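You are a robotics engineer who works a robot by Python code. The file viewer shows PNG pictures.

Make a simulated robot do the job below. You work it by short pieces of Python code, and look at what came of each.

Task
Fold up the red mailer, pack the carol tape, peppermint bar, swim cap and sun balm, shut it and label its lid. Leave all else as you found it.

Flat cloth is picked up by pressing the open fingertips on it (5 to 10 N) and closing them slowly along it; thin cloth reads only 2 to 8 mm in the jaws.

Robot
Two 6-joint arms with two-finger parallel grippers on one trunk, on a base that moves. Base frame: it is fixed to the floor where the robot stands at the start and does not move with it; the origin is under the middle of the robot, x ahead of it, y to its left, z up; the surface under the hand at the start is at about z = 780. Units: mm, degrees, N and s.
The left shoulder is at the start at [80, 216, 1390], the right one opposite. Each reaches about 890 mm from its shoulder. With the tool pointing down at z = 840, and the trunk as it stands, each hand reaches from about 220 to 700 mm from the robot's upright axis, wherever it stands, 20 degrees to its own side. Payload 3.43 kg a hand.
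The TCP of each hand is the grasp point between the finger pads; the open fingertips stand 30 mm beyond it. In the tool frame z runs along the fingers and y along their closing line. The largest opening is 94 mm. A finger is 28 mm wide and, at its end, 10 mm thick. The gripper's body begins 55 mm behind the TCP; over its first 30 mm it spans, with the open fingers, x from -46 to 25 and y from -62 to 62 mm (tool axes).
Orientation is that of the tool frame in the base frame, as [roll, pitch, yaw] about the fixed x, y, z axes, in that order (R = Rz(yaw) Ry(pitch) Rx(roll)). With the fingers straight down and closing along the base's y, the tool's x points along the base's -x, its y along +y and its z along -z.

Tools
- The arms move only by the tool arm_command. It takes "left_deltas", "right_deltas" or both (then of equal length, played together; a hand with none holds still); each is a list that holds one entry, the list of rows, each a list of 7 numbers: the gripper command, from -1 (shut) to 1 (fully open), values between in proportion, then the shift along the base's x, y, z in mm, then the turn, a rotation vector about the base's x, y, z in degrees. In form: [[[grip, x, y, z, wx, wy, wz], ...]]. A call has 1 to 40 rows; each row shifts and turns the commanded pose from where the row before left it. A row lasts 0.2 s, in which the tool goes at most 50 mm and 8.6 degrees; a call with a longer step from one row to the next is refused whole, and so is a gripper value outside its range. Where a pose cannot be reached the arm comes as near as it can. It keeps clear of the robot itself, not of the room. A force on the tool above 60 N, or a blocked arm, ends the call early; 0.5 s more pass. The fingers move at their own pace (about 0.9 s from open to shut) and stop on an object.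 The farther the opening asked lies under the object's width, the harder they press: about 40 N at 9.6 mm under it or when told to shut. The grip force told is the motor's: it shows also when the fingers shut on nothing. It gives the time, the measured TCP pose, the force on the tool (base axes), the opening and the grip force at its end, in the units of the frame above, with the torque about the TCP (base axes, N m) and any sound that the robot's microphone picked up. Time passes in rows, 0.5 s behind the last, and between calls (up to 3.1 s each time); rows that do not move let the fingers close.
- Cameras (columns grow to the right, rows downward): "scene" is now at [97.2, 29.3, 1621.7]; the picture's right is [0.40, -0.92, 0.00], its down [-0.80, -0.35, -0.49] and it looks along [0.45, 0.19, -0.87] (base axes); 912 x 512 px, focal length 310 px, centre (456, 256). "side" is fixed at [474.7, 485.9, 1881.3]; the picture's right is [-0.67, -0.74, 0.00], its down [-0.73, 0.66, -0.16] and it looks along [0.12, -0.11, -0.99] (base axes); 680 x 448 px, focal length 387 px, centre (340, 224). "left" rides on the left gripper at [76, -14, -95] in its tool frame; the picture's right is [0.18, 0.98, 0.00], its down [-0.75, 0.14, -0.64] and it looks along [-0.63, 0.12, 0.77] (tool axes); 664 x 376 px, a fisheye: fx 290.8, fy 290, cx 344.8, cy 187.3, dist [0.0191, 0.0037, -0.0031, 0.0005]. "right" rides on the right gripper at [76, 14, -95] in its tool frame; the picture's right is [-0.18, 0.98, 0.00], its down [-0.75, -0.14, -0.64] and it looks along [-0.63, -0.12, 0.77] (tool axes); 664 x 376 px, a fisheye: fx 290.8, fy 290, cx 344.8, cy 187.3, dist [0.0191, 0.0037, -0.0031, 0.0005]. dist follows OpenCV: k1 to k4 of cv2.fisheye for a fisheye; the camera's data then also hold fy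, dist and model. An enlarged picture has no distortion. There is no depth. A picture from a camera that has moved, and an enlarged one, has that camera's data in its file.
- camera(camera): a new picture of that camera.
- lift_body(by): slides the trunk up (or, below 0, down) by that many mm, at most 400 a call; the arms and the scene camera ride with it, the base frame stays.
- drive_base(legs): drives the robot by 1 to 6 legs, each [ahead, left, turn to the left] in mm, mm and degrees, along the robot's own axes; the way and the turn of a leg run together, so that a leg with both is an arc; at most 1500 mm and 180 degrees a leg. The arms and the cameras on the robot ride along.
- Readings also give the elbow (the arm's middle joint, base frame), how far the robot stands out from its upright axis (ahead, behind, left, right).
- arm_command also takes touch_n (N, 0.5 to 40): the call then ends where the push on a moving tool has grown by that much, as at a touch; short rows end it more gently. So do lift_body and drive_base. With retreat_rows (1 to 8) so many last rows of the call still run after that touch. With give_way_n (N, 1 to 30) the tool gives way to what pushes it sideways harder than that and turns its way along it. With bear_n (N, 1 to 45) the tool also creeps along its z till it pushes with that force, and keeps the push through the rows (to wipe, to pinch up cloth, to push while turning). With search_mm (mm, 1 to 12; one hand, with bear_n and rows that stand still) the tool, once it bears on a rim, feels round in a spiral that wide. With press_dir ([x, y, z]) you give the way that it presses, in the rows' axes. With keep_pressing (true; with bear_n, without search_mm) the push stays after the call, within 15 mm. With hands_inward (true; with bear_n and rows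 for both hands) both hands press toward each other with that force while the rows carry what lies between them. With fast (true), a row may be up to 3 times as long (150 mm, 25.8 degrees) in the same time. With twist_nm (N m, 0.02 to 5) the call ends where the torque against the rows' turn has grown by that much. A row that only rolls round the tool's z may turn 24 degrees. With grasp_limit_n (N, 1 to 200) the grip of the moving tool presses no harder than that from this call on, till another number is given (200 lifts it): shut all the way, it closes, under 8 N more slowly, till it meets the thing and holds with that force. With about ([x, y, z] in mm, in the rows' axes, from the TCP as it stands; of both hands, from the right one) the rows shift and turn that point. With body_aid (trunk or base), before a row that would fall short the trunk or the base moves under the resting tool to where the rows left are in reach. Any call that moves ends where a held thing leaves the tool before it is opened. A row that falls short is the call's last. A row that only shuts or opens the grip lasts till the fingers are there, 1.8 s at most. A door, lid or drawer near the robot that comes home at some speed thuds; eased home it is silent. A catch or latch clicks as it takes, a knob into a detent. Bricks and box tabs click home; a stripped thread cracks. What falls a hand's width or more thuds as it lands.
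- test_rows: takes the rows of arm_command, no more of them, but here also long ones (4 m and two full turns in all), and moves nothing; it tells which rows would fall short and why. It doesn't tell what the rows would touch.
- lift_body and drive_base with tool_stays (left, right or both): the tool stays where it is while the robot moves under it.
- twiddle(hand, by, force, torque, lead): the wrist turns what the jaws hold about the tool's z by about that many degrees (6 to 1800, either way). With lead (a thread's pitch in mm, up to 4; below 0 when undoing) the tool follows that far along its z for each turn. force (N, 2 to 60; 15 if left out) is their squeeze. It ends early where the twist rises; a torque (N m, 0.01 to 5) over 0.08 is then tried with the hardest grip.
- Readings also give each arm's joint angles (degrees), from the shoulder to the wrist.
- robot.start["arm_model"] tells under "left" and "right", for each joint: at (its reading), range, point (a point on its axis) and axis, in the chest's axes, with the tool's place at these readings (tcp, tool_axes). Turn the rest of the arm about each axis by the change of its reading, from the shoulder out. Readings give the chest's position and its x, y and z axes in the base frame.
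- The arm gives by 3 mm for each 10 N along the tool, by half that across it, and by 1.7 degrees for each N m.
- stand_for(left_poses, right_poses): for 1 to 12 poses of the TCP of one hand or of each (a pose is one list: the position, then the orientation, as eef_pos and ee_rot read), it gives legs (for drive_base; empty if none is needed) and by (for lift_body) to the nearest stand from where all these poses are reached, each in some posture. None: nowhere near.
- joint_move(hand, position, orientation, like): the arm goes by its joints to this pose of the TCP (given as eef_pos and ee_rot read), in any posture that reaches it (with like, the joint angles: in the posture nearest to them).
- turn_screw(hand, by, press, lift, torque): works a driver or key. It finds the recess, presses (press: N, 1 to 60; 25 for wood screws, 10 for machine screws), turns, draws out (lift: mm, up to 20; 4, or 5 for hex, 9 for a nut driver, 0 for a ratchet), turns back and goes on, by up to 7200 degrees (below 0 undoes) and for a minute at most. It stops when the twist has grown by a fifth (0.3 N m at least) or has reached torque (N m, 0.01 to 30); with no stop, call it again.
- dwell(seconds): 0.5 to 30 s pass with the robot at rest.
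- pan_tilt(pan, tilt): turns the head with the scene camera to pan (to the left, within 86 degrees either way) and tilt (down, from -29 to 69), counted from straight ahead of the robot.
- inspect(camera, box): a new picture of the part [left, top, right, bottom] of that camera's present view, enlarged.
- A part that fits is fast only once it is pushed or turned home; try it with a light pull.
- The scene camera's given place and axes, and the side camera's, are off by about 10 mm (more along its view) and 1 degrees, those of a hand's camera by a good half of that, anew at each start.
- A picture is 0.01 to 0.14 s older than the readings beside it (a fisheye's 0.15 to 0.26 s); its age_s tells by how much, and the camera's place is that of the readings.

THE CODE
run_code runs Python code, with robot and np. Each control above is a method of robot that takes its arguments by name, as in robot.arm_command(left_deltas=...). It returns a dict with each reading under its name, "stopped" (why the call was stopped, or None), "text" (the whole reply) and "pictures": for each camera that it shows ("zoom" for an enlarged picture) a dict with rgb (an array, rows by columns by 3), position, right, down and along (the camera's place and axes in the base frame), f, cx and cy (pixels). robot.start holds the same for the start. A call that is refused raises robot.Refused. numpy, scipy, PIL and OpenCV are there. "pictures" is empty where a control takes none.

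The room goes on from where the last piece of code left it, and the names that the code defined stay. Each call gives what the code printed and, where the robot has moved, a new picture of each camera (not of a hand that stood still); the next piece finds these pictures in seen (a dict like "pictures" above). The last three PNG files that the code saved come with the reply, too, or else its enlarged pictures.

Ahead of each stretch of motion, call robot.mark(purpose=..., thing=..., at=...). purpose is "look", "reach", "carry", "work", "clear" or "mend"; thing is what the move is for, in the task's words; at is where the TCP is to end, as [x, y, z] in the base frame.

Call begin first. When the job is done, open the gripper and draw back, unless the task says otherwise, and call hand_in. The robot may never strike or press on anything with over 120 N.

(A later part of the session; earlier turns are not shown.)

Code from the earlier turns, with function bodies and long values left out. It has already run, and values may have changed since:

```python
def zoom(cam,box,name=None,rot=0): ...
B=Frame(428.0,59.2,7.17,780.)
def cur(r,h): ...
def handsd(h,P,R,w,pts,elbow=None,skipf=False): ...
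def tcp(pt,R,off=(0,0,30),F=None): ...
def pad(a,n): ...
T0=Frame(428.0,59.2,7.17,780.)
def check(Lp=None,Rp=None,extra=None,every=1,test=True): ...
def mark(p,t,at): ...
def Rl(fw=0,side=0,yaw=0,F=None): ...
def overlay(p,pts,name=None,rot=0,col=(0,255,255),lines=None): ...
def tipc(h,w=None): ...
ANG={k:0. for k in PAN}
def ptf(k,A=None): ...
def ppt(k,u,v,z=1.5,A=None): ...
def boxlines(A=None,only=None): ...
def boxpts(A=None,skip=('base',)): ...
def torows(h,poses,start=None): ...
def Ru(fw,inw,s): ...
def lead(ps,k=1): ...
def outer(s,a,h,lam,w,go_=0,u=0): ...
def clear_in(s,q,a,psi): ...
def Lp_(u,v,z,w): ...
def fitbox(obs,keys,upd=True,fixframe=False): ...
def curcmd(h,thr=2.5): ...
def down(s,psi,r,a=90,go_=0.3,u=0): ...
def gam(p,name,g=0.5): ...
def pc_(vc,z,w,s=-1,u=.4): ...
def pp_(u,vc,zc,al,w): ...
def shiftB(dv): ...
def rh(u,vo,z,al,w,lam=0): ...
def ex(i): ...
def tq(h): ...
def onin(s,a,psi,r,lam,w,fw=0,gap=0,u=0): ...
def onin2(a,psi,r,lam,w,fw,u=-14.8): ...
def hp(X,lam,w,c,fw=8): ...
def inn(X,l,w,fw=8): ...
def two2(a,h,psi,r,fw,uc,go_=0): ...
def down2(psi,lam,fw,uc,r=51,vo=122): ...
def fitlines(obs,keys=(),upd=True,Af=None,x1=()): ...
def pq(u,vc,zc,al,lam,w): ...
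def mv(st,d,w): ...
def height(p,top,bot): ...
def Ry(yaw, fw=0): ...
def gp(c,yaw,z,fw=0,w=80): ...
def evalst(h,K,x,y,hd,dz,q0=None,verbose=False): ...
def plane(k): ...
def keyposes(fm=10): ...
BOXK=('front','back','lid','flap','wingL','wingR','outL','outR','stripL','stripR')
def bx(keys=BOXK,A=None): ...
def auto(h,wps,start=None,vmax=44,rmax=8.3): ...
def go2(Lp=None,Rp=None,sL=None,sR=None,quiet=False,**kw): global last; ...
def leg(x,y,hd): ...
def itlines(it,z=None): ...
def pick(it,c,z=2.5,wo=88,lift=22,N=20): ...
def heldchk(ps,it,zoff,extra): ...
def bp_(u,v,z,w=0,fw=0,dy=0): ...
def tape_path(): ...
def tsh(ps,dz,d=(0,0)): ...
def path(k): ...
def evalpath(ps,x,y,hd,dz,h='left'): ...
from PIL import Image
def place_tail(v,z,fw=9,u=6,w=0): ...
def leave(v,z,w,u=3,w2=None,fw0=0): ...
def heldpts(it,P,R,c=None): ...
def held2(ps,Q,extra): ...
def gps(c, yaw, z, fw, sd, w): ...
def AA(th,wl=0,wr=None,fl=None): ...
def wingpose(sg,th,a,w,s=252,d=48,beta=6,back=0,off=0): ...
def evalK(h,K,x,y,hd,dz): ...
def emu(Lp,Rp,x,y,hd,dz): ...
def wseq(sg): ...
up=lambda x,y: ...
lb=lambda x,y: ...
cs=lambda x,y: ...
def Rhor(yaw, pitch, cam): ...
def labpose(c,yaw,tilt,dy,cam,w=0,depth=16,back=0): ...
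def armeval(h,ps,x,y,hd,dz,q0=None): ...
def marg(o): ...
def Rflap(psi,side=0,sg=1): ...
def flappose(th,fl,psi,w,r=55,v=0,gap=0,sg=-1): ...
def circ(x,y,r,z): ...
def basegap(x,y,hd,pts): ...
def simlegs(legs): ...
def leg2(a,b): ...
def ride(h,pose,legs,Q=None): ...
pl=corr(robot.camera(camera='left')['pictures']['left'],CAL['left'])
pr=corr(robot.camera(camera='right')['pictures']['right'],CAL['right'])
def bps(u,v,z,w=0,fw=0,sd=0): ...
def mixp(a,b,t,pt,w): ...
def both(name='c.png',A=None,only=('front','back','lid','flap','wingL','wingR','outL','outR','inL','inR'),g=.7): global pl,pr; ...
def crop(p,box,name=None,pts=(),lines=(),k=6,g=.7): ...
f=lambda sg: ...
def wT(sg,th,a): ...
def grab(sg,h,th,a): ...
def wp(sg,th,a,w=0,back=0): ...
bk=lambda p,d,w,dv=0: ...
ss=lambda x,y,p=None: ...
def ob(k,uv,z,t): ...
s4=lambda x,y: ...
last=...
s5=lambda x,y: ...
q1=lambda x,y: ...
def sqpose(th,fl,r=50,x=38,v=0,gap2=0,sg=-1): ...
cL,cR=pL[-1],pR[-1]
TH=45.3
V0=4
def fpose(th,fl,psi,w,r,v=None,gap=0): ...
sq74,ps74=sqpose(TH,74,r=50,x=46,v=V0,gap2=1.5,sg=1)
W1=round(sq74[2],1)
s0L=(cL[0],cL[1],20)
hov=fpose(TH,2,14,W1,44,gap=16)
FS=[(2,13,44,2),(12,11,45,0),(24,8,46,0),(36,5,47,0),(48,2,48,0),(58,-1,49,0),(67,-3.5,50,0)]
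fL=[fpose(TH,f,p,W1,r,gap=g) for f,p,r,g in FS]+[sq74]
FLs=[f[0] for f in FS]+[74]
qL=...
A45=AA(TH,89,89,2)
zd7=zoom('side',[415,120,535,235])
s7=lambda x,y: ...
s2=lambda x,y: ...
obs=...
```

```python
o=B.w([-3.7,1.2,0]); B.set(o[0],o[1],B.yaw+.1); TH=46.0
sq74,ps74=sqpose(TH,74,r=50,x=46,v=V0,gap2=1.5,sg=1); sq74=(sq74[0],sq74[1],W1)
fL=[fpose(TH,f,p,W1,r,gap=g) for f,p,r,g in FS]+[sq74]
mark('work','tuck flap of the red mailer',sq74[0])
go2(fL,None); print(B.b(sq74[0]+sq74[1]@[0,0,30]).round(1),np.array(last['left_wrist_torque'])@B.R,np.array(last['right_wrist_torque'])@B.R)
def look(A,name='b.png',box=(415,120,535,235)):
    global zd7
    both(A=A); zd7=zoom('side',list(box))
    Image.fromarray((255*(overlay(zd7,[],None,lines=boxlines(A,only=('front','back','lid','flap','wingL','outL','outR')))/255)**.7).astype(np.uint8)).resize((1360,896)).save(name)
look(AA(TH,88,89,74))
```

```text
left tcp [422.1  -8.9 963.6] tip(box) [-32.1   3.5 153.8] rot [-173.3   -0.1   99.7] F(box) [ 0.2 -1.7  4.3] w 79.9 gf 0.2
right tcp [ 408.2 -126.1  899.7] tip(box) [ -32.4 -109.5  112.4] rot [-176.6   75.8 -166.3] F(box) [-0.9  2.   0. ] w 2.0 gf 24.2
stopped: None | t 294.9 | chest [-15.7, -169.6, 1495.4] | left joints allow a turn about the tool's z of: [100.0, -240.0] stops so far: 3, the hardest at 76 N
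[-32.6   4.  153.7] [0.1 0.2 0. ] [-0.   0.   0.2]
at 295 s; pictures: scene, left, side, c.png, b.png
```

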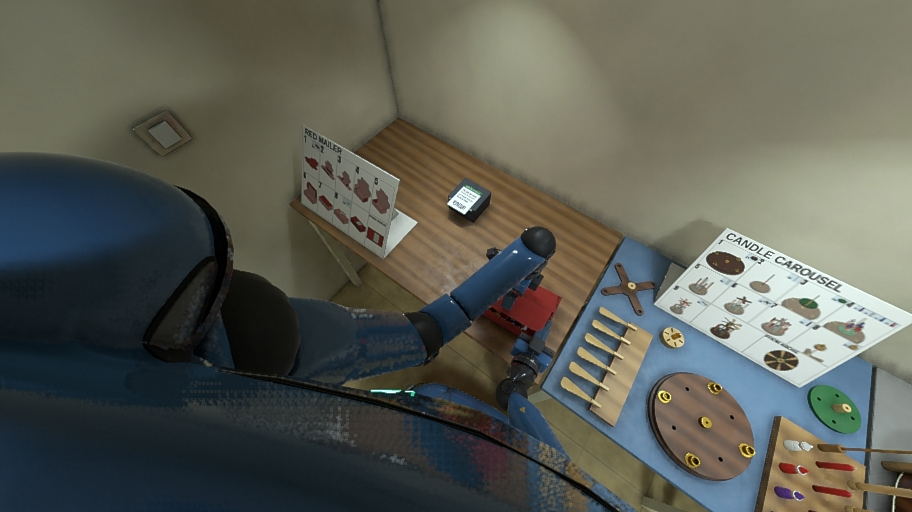

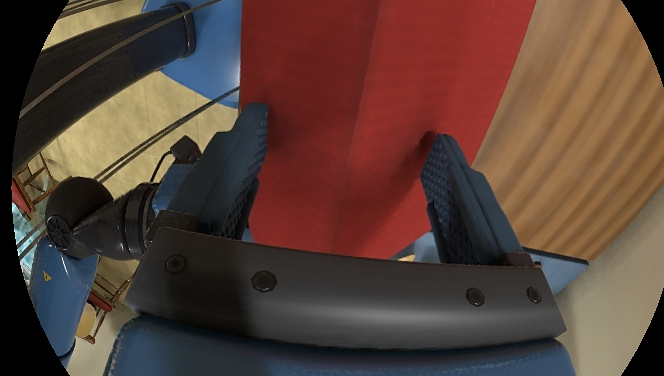

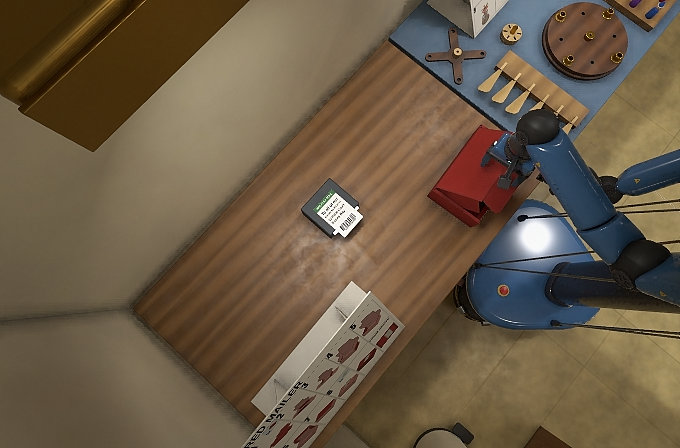

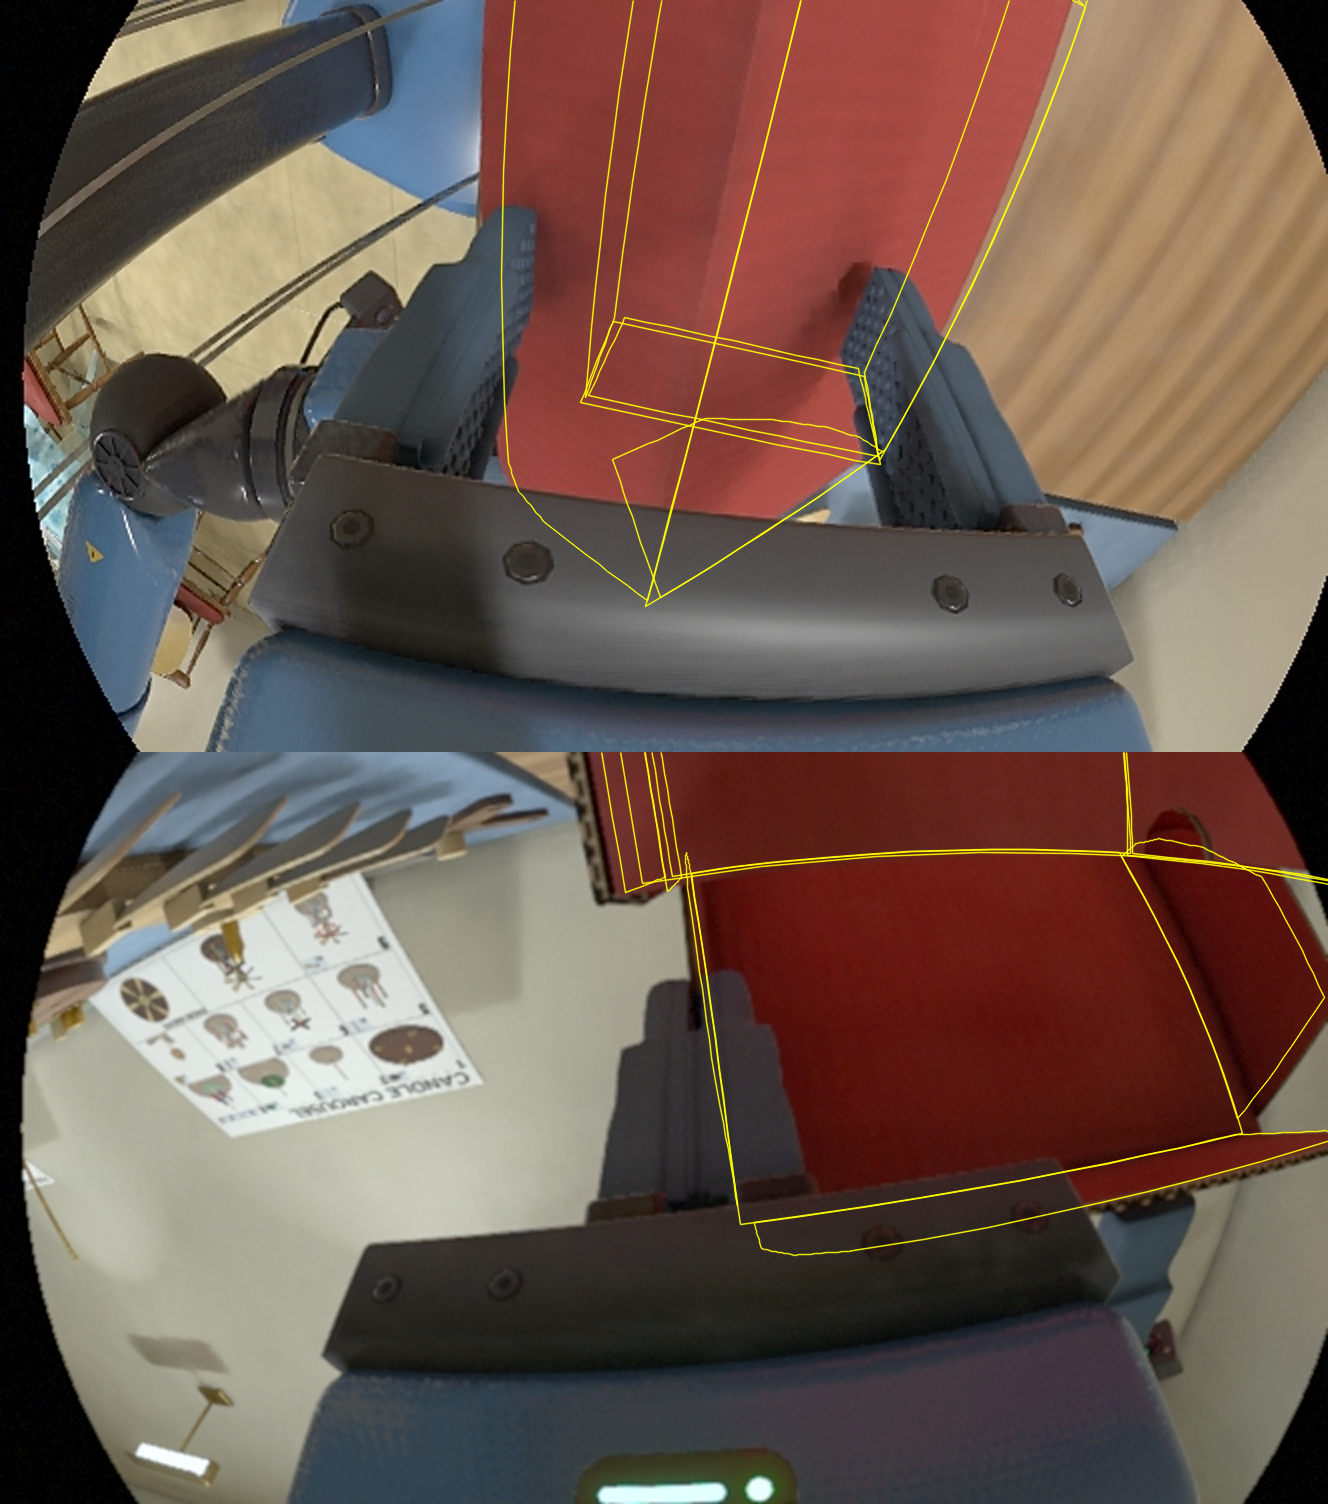

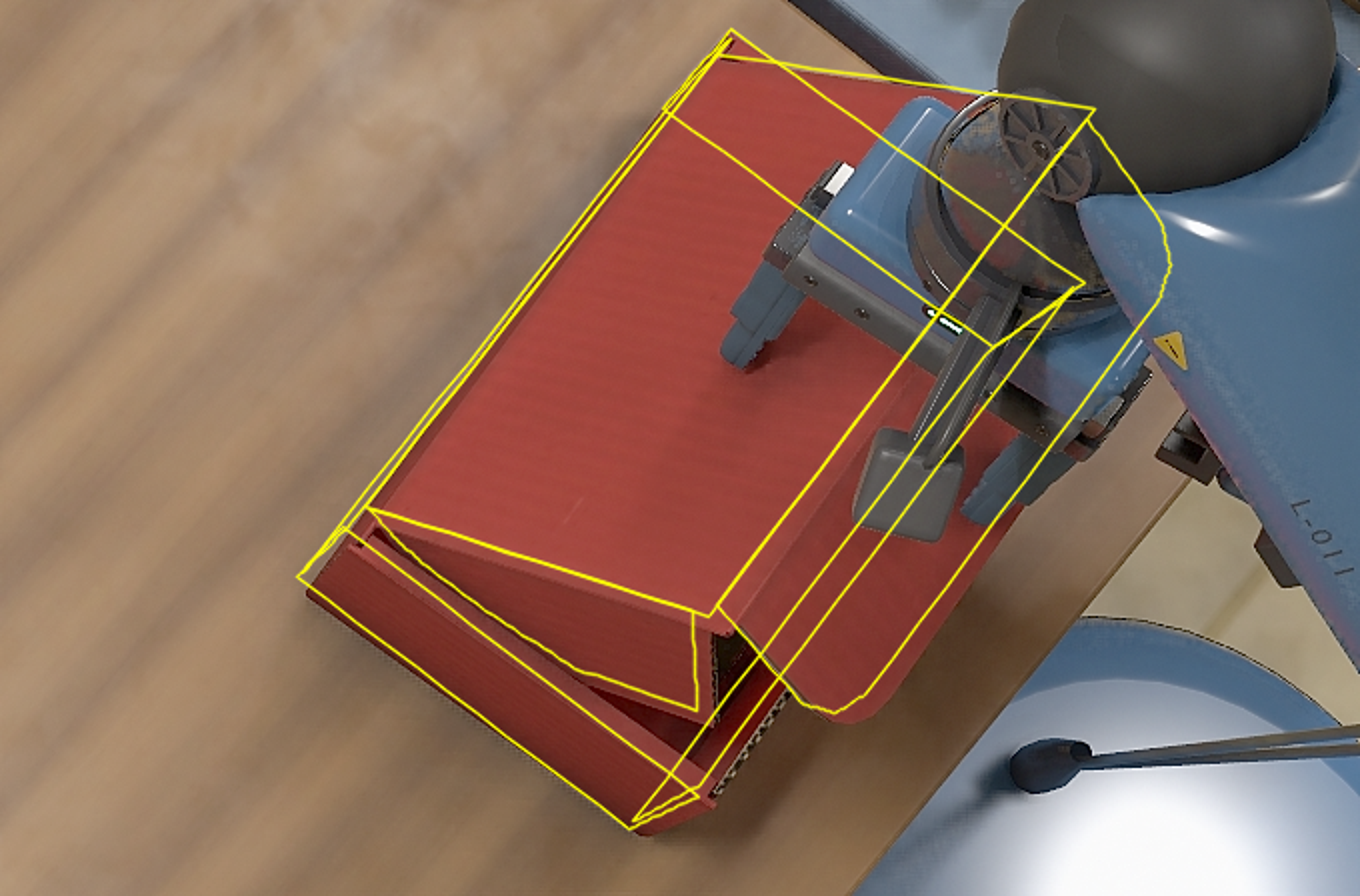

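```python
ANG.update(lid=44,wingL=88,wingR=89,flap=70)
def ol(k,a,b,z,t): return (t[0],k,a,b,z,t[1:])
hl=lambda x,y:(pl,(x+.5)/2-.5,(y+.5)/2-.5)
obsS=[ol('lid',(295.5,107),None,1.5,s7(728,635)),ol('lid',(148.5,107),None,1.5,s7(379,522)),ol('lid',(148.5,-107),None,1.5,s7(726,57)),ol('wingL',(266,170.5),None,0,s7(713,725)),ol('outL',(-76.5,118),None,0,s7(648,837)),ol('outL',(76.5,118),None,0,s7(306,594)),ol('outL',(76.5,191),None,0,s7(352,537)),ol('outL',(-76.5,191),None,0,s7(716,806)),ol('flap',(362,84),(362,-84),0,s7(900,682)),ol('flap',(362,84),(362,-84),0,s7(1015,522))]
fitlines(obsS,['lid','flap'],upd=False)
obsH=[ol('flap',(362,84),(362,-84),0,hl(484,20)),ol('flap',(362,84),(362,-84),0,hl(481,190)),ol('lid',(148.5,107),(148.5,-107),-.5,hl(1068,15)),ol('lid',(148.5,107),(148.5,-107),-.5,hl(950,310)),ol('lid',(295.5,107),(295.5,-107),-.5,hl(752,60)),ol('lid',(295.5,107),(295.5,-107),-.5,hl(690,370)),ol('lid',(148.5,-107),(295.5,-107),0,hl(790,515))]
fitlines(obsH,['lid','flap'],upd=False); fitlines(obsH+obsS,['lid','flap'],upd=False)
print([B.b(x).round(1) for x in (tipc('left')[0],tipc('left')[2])])
```

```text
shift(box) [-4.7 -1. ] yaw 10.41 {'lid': 45.0, 'flap': 75.7} res [-1.5  0.3  0.  -0.8 -1.2  0.4  1.3  0.1  0.   0.3  0.1 -0.1  1.  -0.4
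  0.  -1.2 -0.4  0.1  0.8  1.7 -0.6  0.1 -0.1  0.   0.  -0. ]
shift(box) [-6.1 -4. ] yaw 10.32 {'lid': 43.1, 'flap': 75.6} res [-0.2  0.2  0.2 -0.2 -0.3  0.3  0. ]
shift(box) [-4.9 -0.8] yaw 10.44 {'lid': 43.9, 'flap': 74.7} res [-0.4 -0.1 -0.6 -1.4  0.2  0.7  1.1 -1.8 -1.1  0.6 -0.7 -0.9  0.3  1.5
  0.2 -0.  -0.4 -0.1  0.1  1.1 -0.1 -0.1 -1.  -0.1  0.   1.   2.  -0.7
  0.2  0.2 -0.1  0.3  0.3]
[array([  7.5,  17.7, 149.2]), array([-71.8,  17.3, 158.5])]
at 295 s; pictures: none, as the robot has not moved
```

```python
fitlines(obsH+obsS,['lid','flap']); TH=180-ANG['back']-ANG['lid']; print(TH)
def SQ(th,fl,r=49,x=48,gap2=0,dw=0):
    p,psi=sqpose(th,fl,r=r,x=x,v=V0,gap2=gap2,sg=1); return (p[0],p[1],p[2]+dw)
sL=(*curcmd('left'),W1)
a1=SQ(45,77,r=47.5,x=48,gap2=.5); print(a1[2],B.b(a1[0]+a1[1]@[0,0,30]),B.b(sL[0]+sL[1]@[0,0,30]))
s0R=(cR[0],cR[1],14)
Rp_=Ru(12,22,-1); park=(tcp([-25,-190,135],Rp_),Rp_,0)
qR=auto('right',[bk(s0R,36,14,0),(*mixp(s0R,park,.2,[-68,-150,126],8),2),park],start=s0R); print(len(qR))
SS=[(45,77),(45,77),(45,77),(44.5,83),(44,90),(43,96),(42,102),(41,107),(40,110)]
qL=[SQ(t,f,r=47.5+1.5*(f-77)/33,gap2=.5*(f<80)) for t,f in SS]; print([round(p[2],1) for p in qL])
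n=max(len(qL),len(qR)); SSp=SS+[SS[-1]]*(n-len(SS))
check(pad(qL,n),pad(qR,n),extra=lambda i:bx(('lid','flap','front','wingR','stripR','outR'),AA(SSp[i][0],88,89,SSp[i][1])))
```

```text
shift(box) [-4.9 -0.8] yaw 10.44 {'lid': 43.9, 'flap': 74.7} res [-0.4 -0.1 -0.6 -1.4  0.2  0.7  1.1 -1.8 -1.1  0.6 -0.7 -0.9  0.3  1.5
  0.2 -0.  -0.4 -0.1  0.1  1.1 -0.1 -0.1 -1.  -0.1  0.   1.   2.  -0.7
  0.2  0.2 -0.1  0.3  0.3]
45.564197349090804
76.91792185908447 [-31.9   4.  150.2] [-27.2   5.4 151.7]
14
[76.9, 76.9, 76.9, 73.7, 70.1, 66.7, 63.1, 60.0, 58.1]
left n 14 ikerr 0.0 qmin [ -31.2    2.5    0.    82.2   -6.2 -104.   -70.7] qmax [-26.9  15.7   0.   94.6   2.2 -82.5 -66.8] dq 4.3 step 5.2 4.2
   {'lid': (1, 3), 'flap': (3, 2)}
right n 14 ikerr 0.0 qmin [-55.6 -31.5   0.   80.3 -90.  -84.5 -89.9] qmax [  9.9  -8.3   0.  107.7  36.4  -9.7 112.8] dq 87.0 step 33.9 7.7
   {'flap': (2, 0), 'front': (36, 0), 'wingR': (12, 0), 'stripR': (34, 0), 'outR': (34, 0)}
   hands apart 67 at 0
    right hand would fall short: row 6, 7, 8, 9 (row 6: the arm can't take that pose from this posture; short by 3.0 mm and 3.0 degrees; another posture of the arm reaches the last pose; with body_aid the robot looks for a place from which the rows are in reach)
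at 295 s; pictures: scene, side
```

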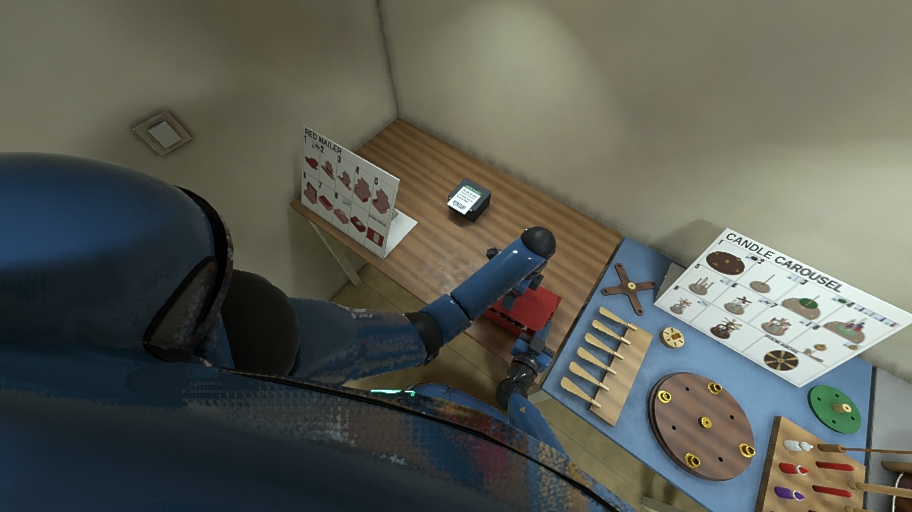

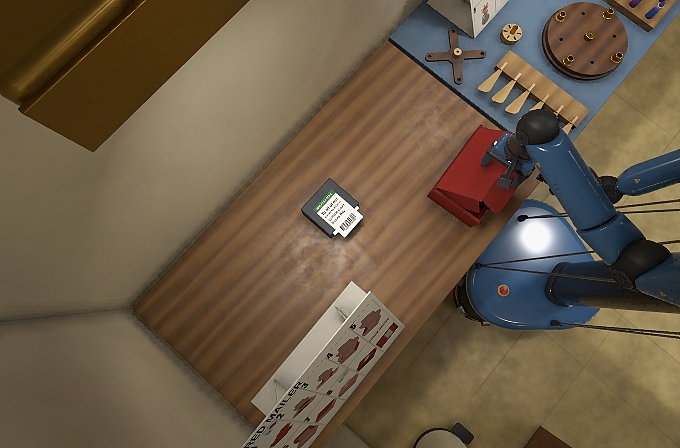

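```python
Rp_=Rl(30,8); park=(tcp([-35,-185,135],Rp_),Rp_,14)
qR=auto('right',[bk(s0R,36,14,0),(*mixp(s0R,park,.35,[-70,-145,128],14),2),park],start=s0R); print(len(qR))
SS=[(45,77),(45,77),(45,77),(44.5,83),(44,90),(43,96),(42,102.5),(40.5,110)]
Wd=[76.3,76.3,76.3,73,69.5,66,62,57.2]
qL=[(*SQ(t,f,r=47.5+1.5*(f-77)/33,gap2=.5*(f<80))[:2],w) for (t,f),w in zip(SS,Wd)]
n=max(len(qL),len(qR)); SSp=SS+[SS[-1]]*(n-len(SS))
check(pad(qL,n),pad(qR,n),extra=lambda i:bx(('lid','flap','front','wingR','stripR','outR'),AA(SSp[i][0],88,89,SSp[i][1])))
print([round(handsd('right',*p,boxpts(AA(s[0],88,89,s[1]))['flap']).min(),1) for p,s in zip(pad(qR,n),SSp)])
```

```text
7
left n 8 ikerr 0.0 qmin [ -31.     2.8    0.    82.2   -6.  -104.   -70.7] qmax [-26.9  15.7   0.   94.4   2.2 -83.2 -67. ] dq 6.1 step 5.2 5.6
   {'lid': (1, 3), 'flap': (3, 4)}
right n 8 ikerr 0.0 qmin [-55.6 -28.5   0.   80.3 -88.2 -61.1  12.5] qmax [ -6.8 -17.6   0.  111.9   0.5 -40.2 112.8] dq 26.6 step 33.9 8.1
   {'flap': (2, 0), 'front': (36, 0), 'wingR': (12, 0), 'stripR': (34, 0), 'outR': (34, 0)}
   hands apart 68 at 0
    every row is in reach
[np.float64(1.8), np.float64(7.1), np.float64(24.8), np.float64(36.7), np.float64(49.5), np.float64(59.6), np.float64(63.8), np.float64(63.8)]
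at 295 s; pictures: scene, side
```

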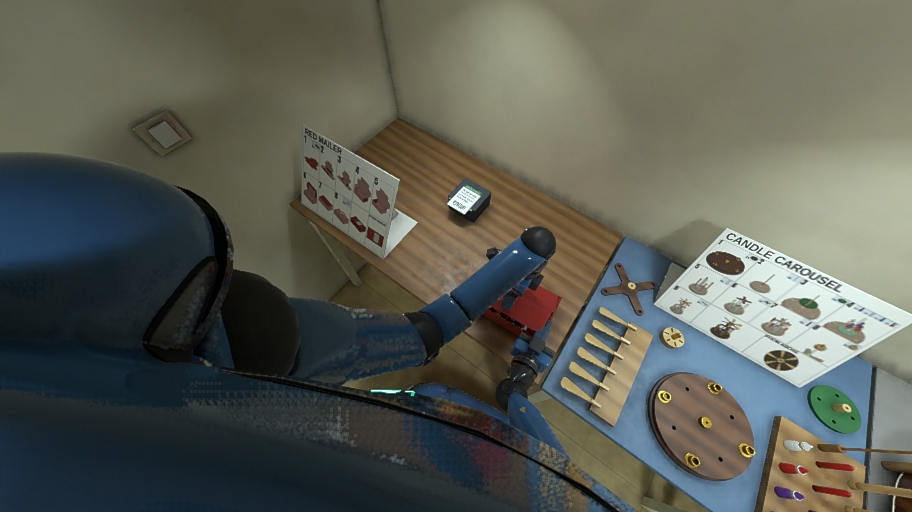

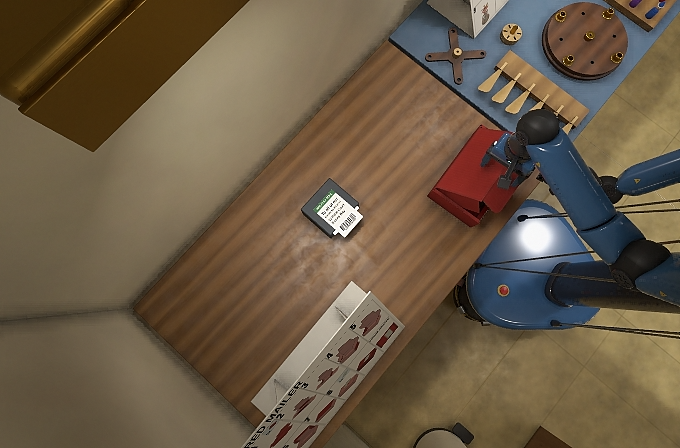

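```python
RR,XX=44.7,48
SS=[(45.3,76)]*4+[(44.7,83),(44,90),(43,96.5),(42,103),(40.5,110)]
qL=[SQ(t,f,r=RR,x=XX,gap2=.3*(f<80),dw=-.8) for t,f in SS]; print([round(p[2],1) for p in qL]); print(B.b(qL[0][0]+qL[0][1]@[0,0,30]))
mark('work','tuck flap of the red mailer',qL[-1][0])
sL=(*cur(last,'left'),W1)
go2(qL,[cR,s0R]+qR,sL=sL,sR=cR); print(B.b(qL[-1][0]+qL[-1][1]@[0,0,30]).round(1),np.array(last['left_wrist_torque'])@B.R)
look(AA(40.5,88,88,110))
```

```text
[74.3, 74.3, 74.3, 74.3, 70.6, 66.9, 63.2, 59.3, 54.9]
[-30.6   4.  151.8]
left tcp [412.1 -11.4 942.9] tip(box) [-27.7   4.  133.5] rot [168.1   0.1 100.1] F(box) [-0.9  1.9  3.1] w 55.4 gf 1.0
right tcp [ 428.5 -204.2  943. ] tip(box) [ -37.7 -184.2  137.4] rot [ 171.8   30.4 -169.4] F(box) [-0.3 -0.2  0. ] w 14.0 gf 0.0
stopped: None | t 298.0 | chest [-16.2, -169.2, 1495.4] | left joints allow a turn about the tool's z of: [100.0, -240.0] right joints allow a turn about the tool's z of: [160.0, -180.0] stops so far: 3, the hardest at 76 N
[-26.7   4.  134.3] [ 0.   0.1 -0. ]
at 298 s; pictures: scene, right, left, side, c.png, b.png
```

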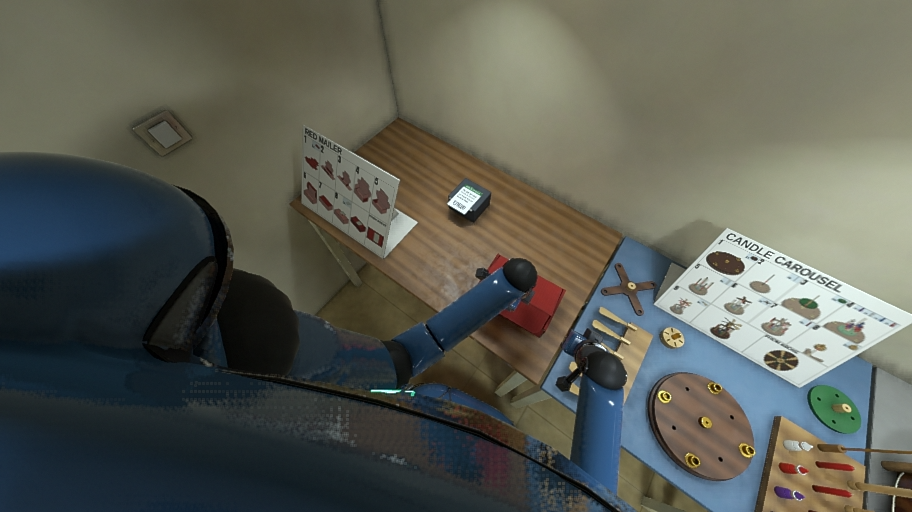

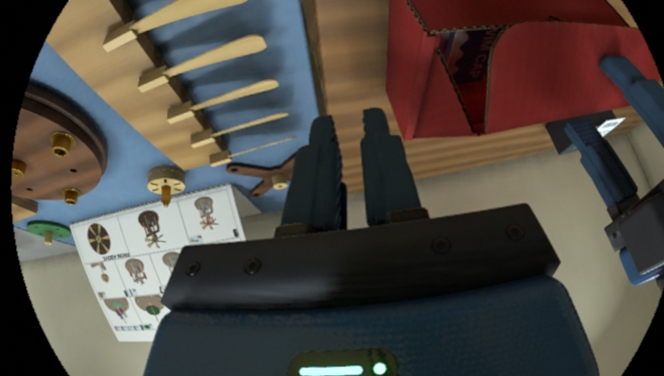

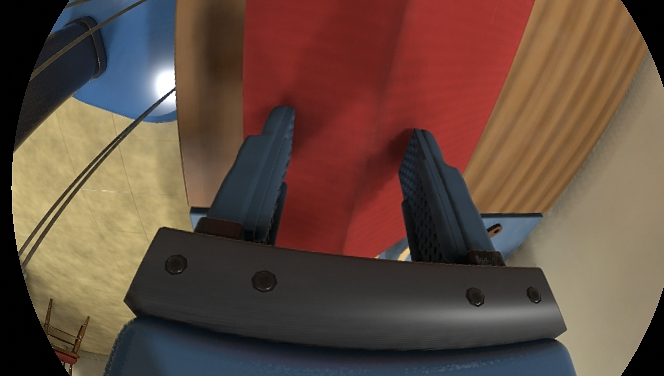

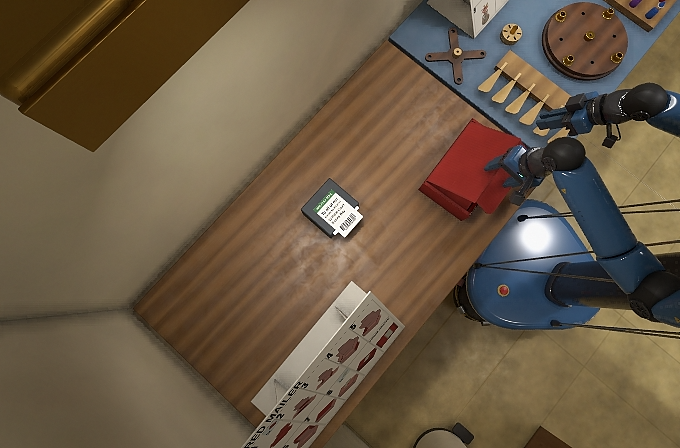

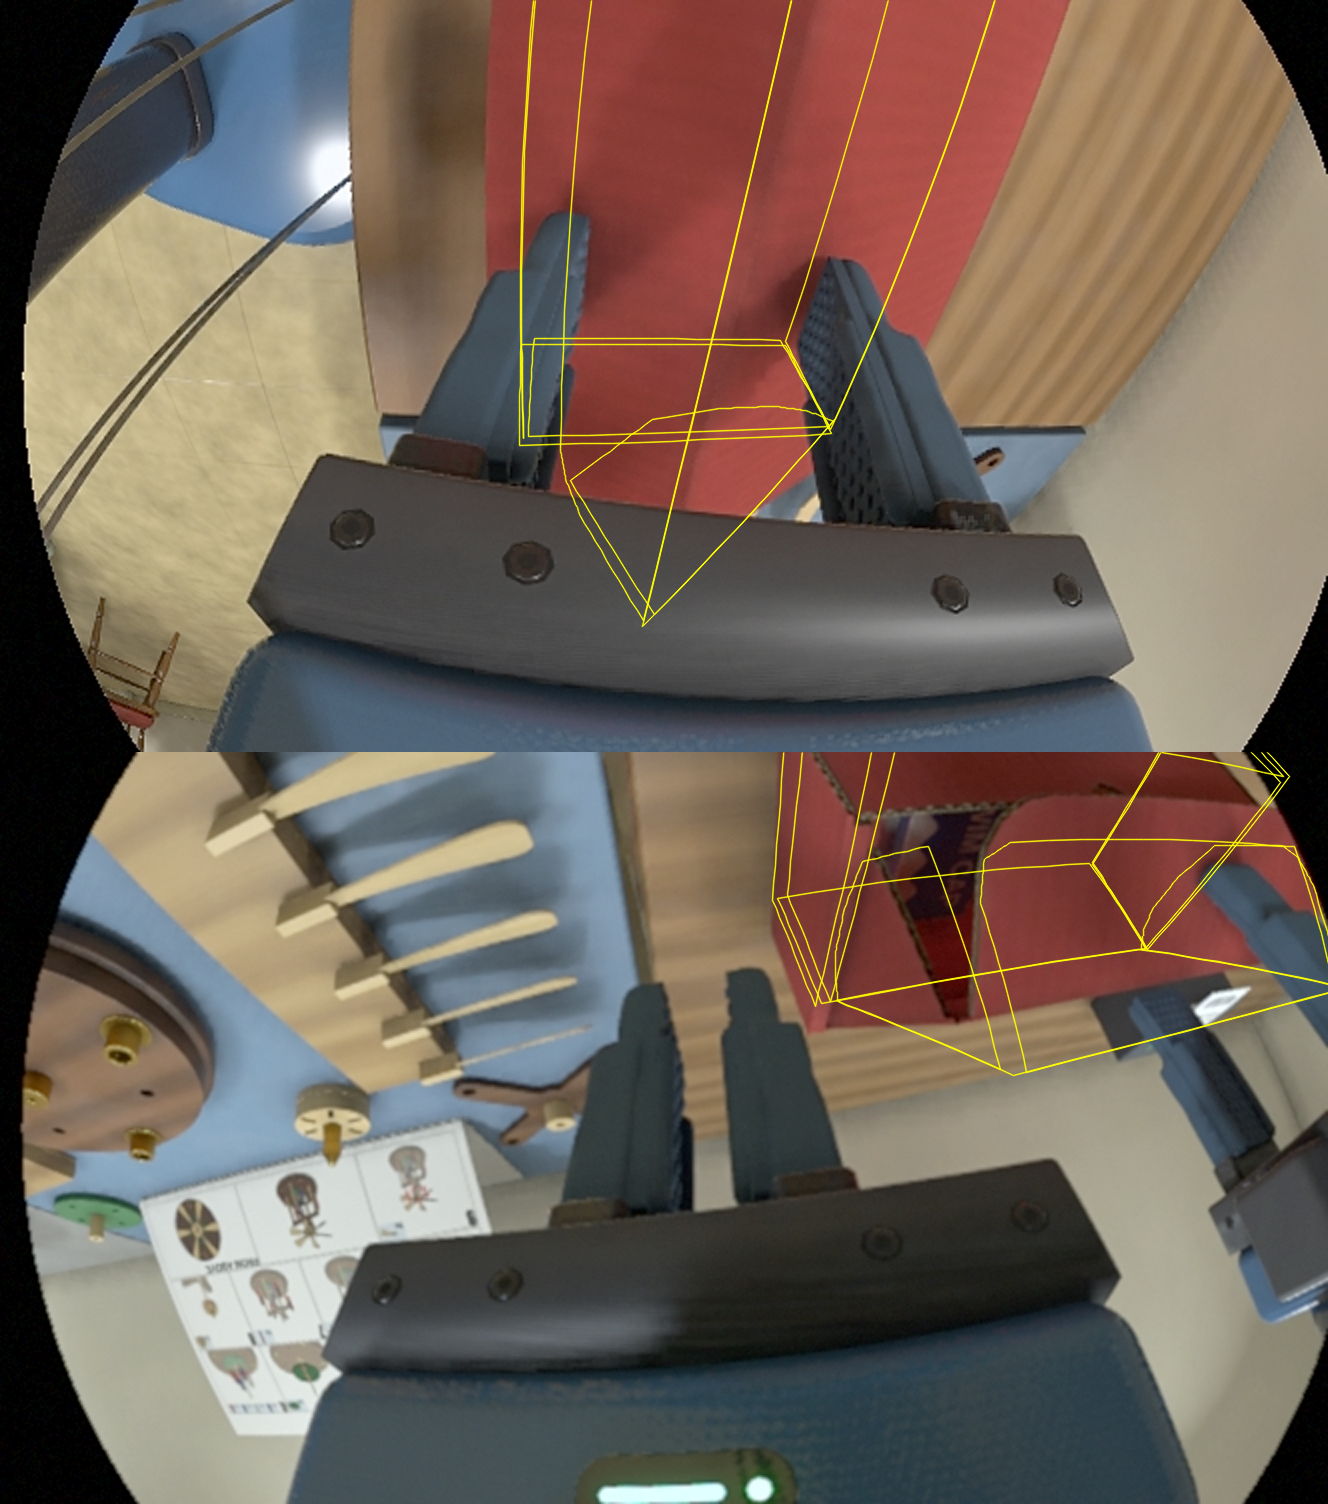

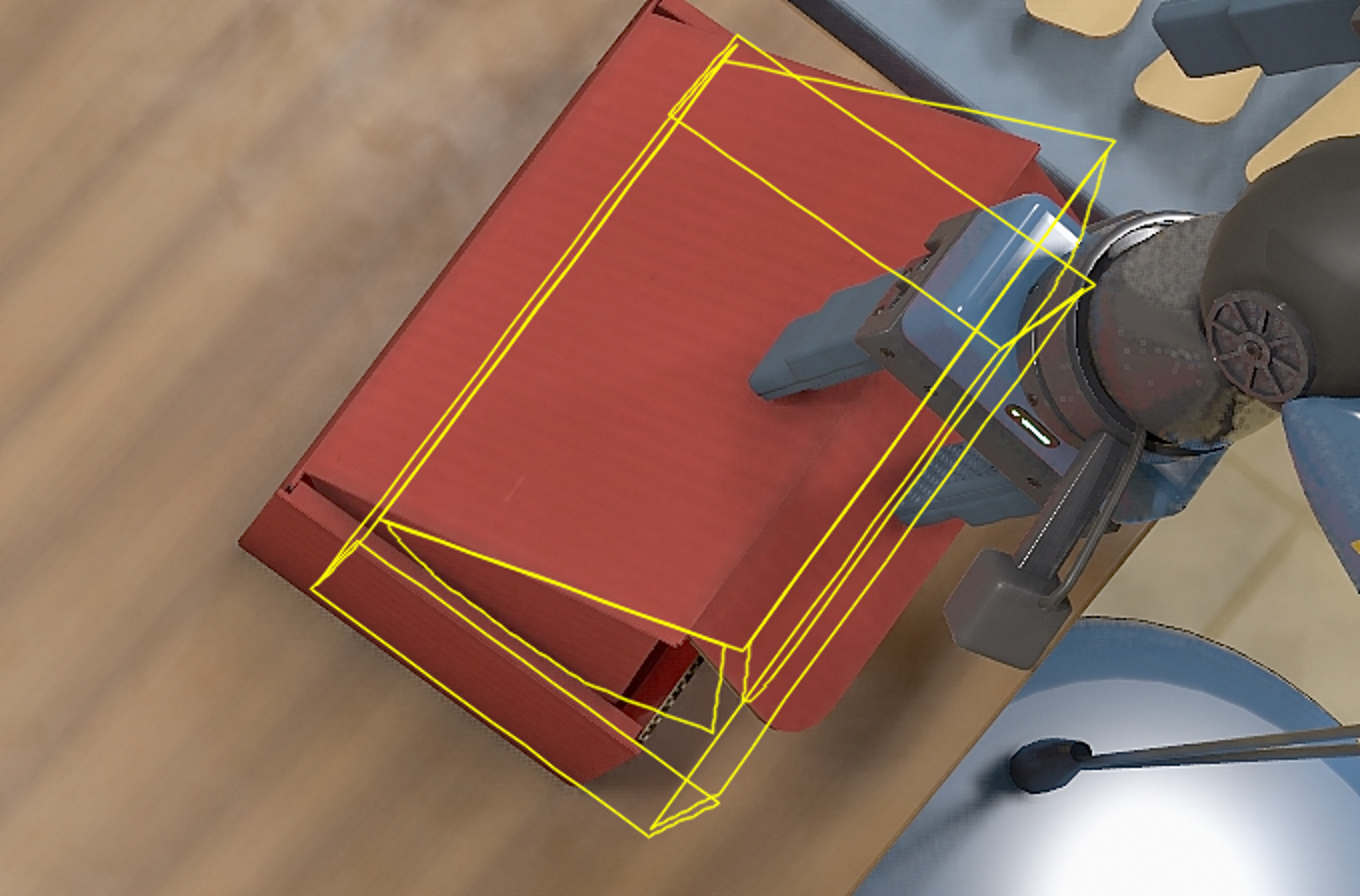

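```python
hr=lambda x,y:(pr,(x+.5)/2-.5,(y-752+.5)/2-.5)
o=B.w([30,0,0]); B.set(o[0],o[1],B.yaw); ANG.update(lid=60,flap=58,wingL=88,wingR=88)
obsS=[ol('lid',(295.5,107),None,1.5,s7(682,643)),ol('lid',(295.5,-107),None,1.5,s7(1040,146)),ol('lid',(148.5,107),None,1.5,s7(304,472)),ol('lid',(148.5,-107),None,1.5,s7(655,13)),ol('outL',(-76.5,118),None,0,s7(574,786)),ol('outL',(76.5,118),None,0,s7(239,543)),ol('outL',(76.5,191),None,0,s7(279,492)),ol('outL',(-76.5,191),None,0,s7(640,750)),ol('flap',(362,84),(362,-84),0,s7(845,690)),ol('flap',(362,84),(362,-84),0,s7(960,525))]
obsH=[ol('flap',(362,84),(362,-84),0,hl(492,20)),ol('flap',(362,84),(362,-84),0,hl(487,250)),ol('lid',(148.5,107),(148.5,-107),-.5,hl(1066,15)),ol('lid',(148.5,107),(148.5,-107),-.5,hl(935,335))]
fitlines(obsS,['lid','flap'],upd=False); fitlines(obsH+obsS,['lid','flap'])
TH=180-ANG['back']-ANG['lid']; print(TH)
def inpanel(k,X,A=None):
    R,t=ptf(k,A); return (B.b(X)-t)@R
P,R=cur(last,'left'); w=last['left_grip_width']
F1,F2=sorted([P+R@[0,s*w/2,30] for s in (1,-1)],key=lambda x:B.b(x)[0])
print('finger1',B.b(F1).round(1),(inpanel('flap',F1)-[295.5,0,0]).round(1),'finger2',B.b(F2).round(1),(inpanel('lid',F2)-[295.5,0,0]).round(1),'flap tip',ppt('flap',362,0).round(1))
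print(T0.b(B.w([77,-119,0])),T0.b(B.w([77,119,0])))
look(ANG)
```

```text
shift(box) [1.2 0.4] yaw 10.47 {'lid': 61.1, 'flap': 59.6} res [ 1.  -0.7  0.2 -0.3  0.2 -0.1 -1.6 -0.9  0.2  0.5 -1.3  0.8  0.3  1.1
 -0.4 -0.1  0.2 -0.1 -0.6  0.4 -0.2  0.6  1.  -0.4 -0.5  0.5]
shift(box) [1.6 0.3] yaw 10.53 {'lid': 61.5, 'flap': 58.3} res [-0.7 -0.9  1.5  1.3  1.2 -0.5  0.1  0.1  0.2 -0.1 -1.5 -1.1  0.3  0.6
 -1.7  1.   0.2  0.8 -0.3 -0.  -0.   0.  -0.6  0.1 -0.1  0.4  0.7 -0.3
  0.3  1.1]
28.048895441289368
finger1 [-86.3   4.  127.8] [35.1  4.  -0.7] finger2 [-32.1   3.6 139.3] [-22.1   3.6  -5.3] flap tip [-112.3    0.   110.1]
[ 124.8 -182.4    0. ] [110.8  55.2   0. ]
at 298 s; pictures: c.png, b.png
```

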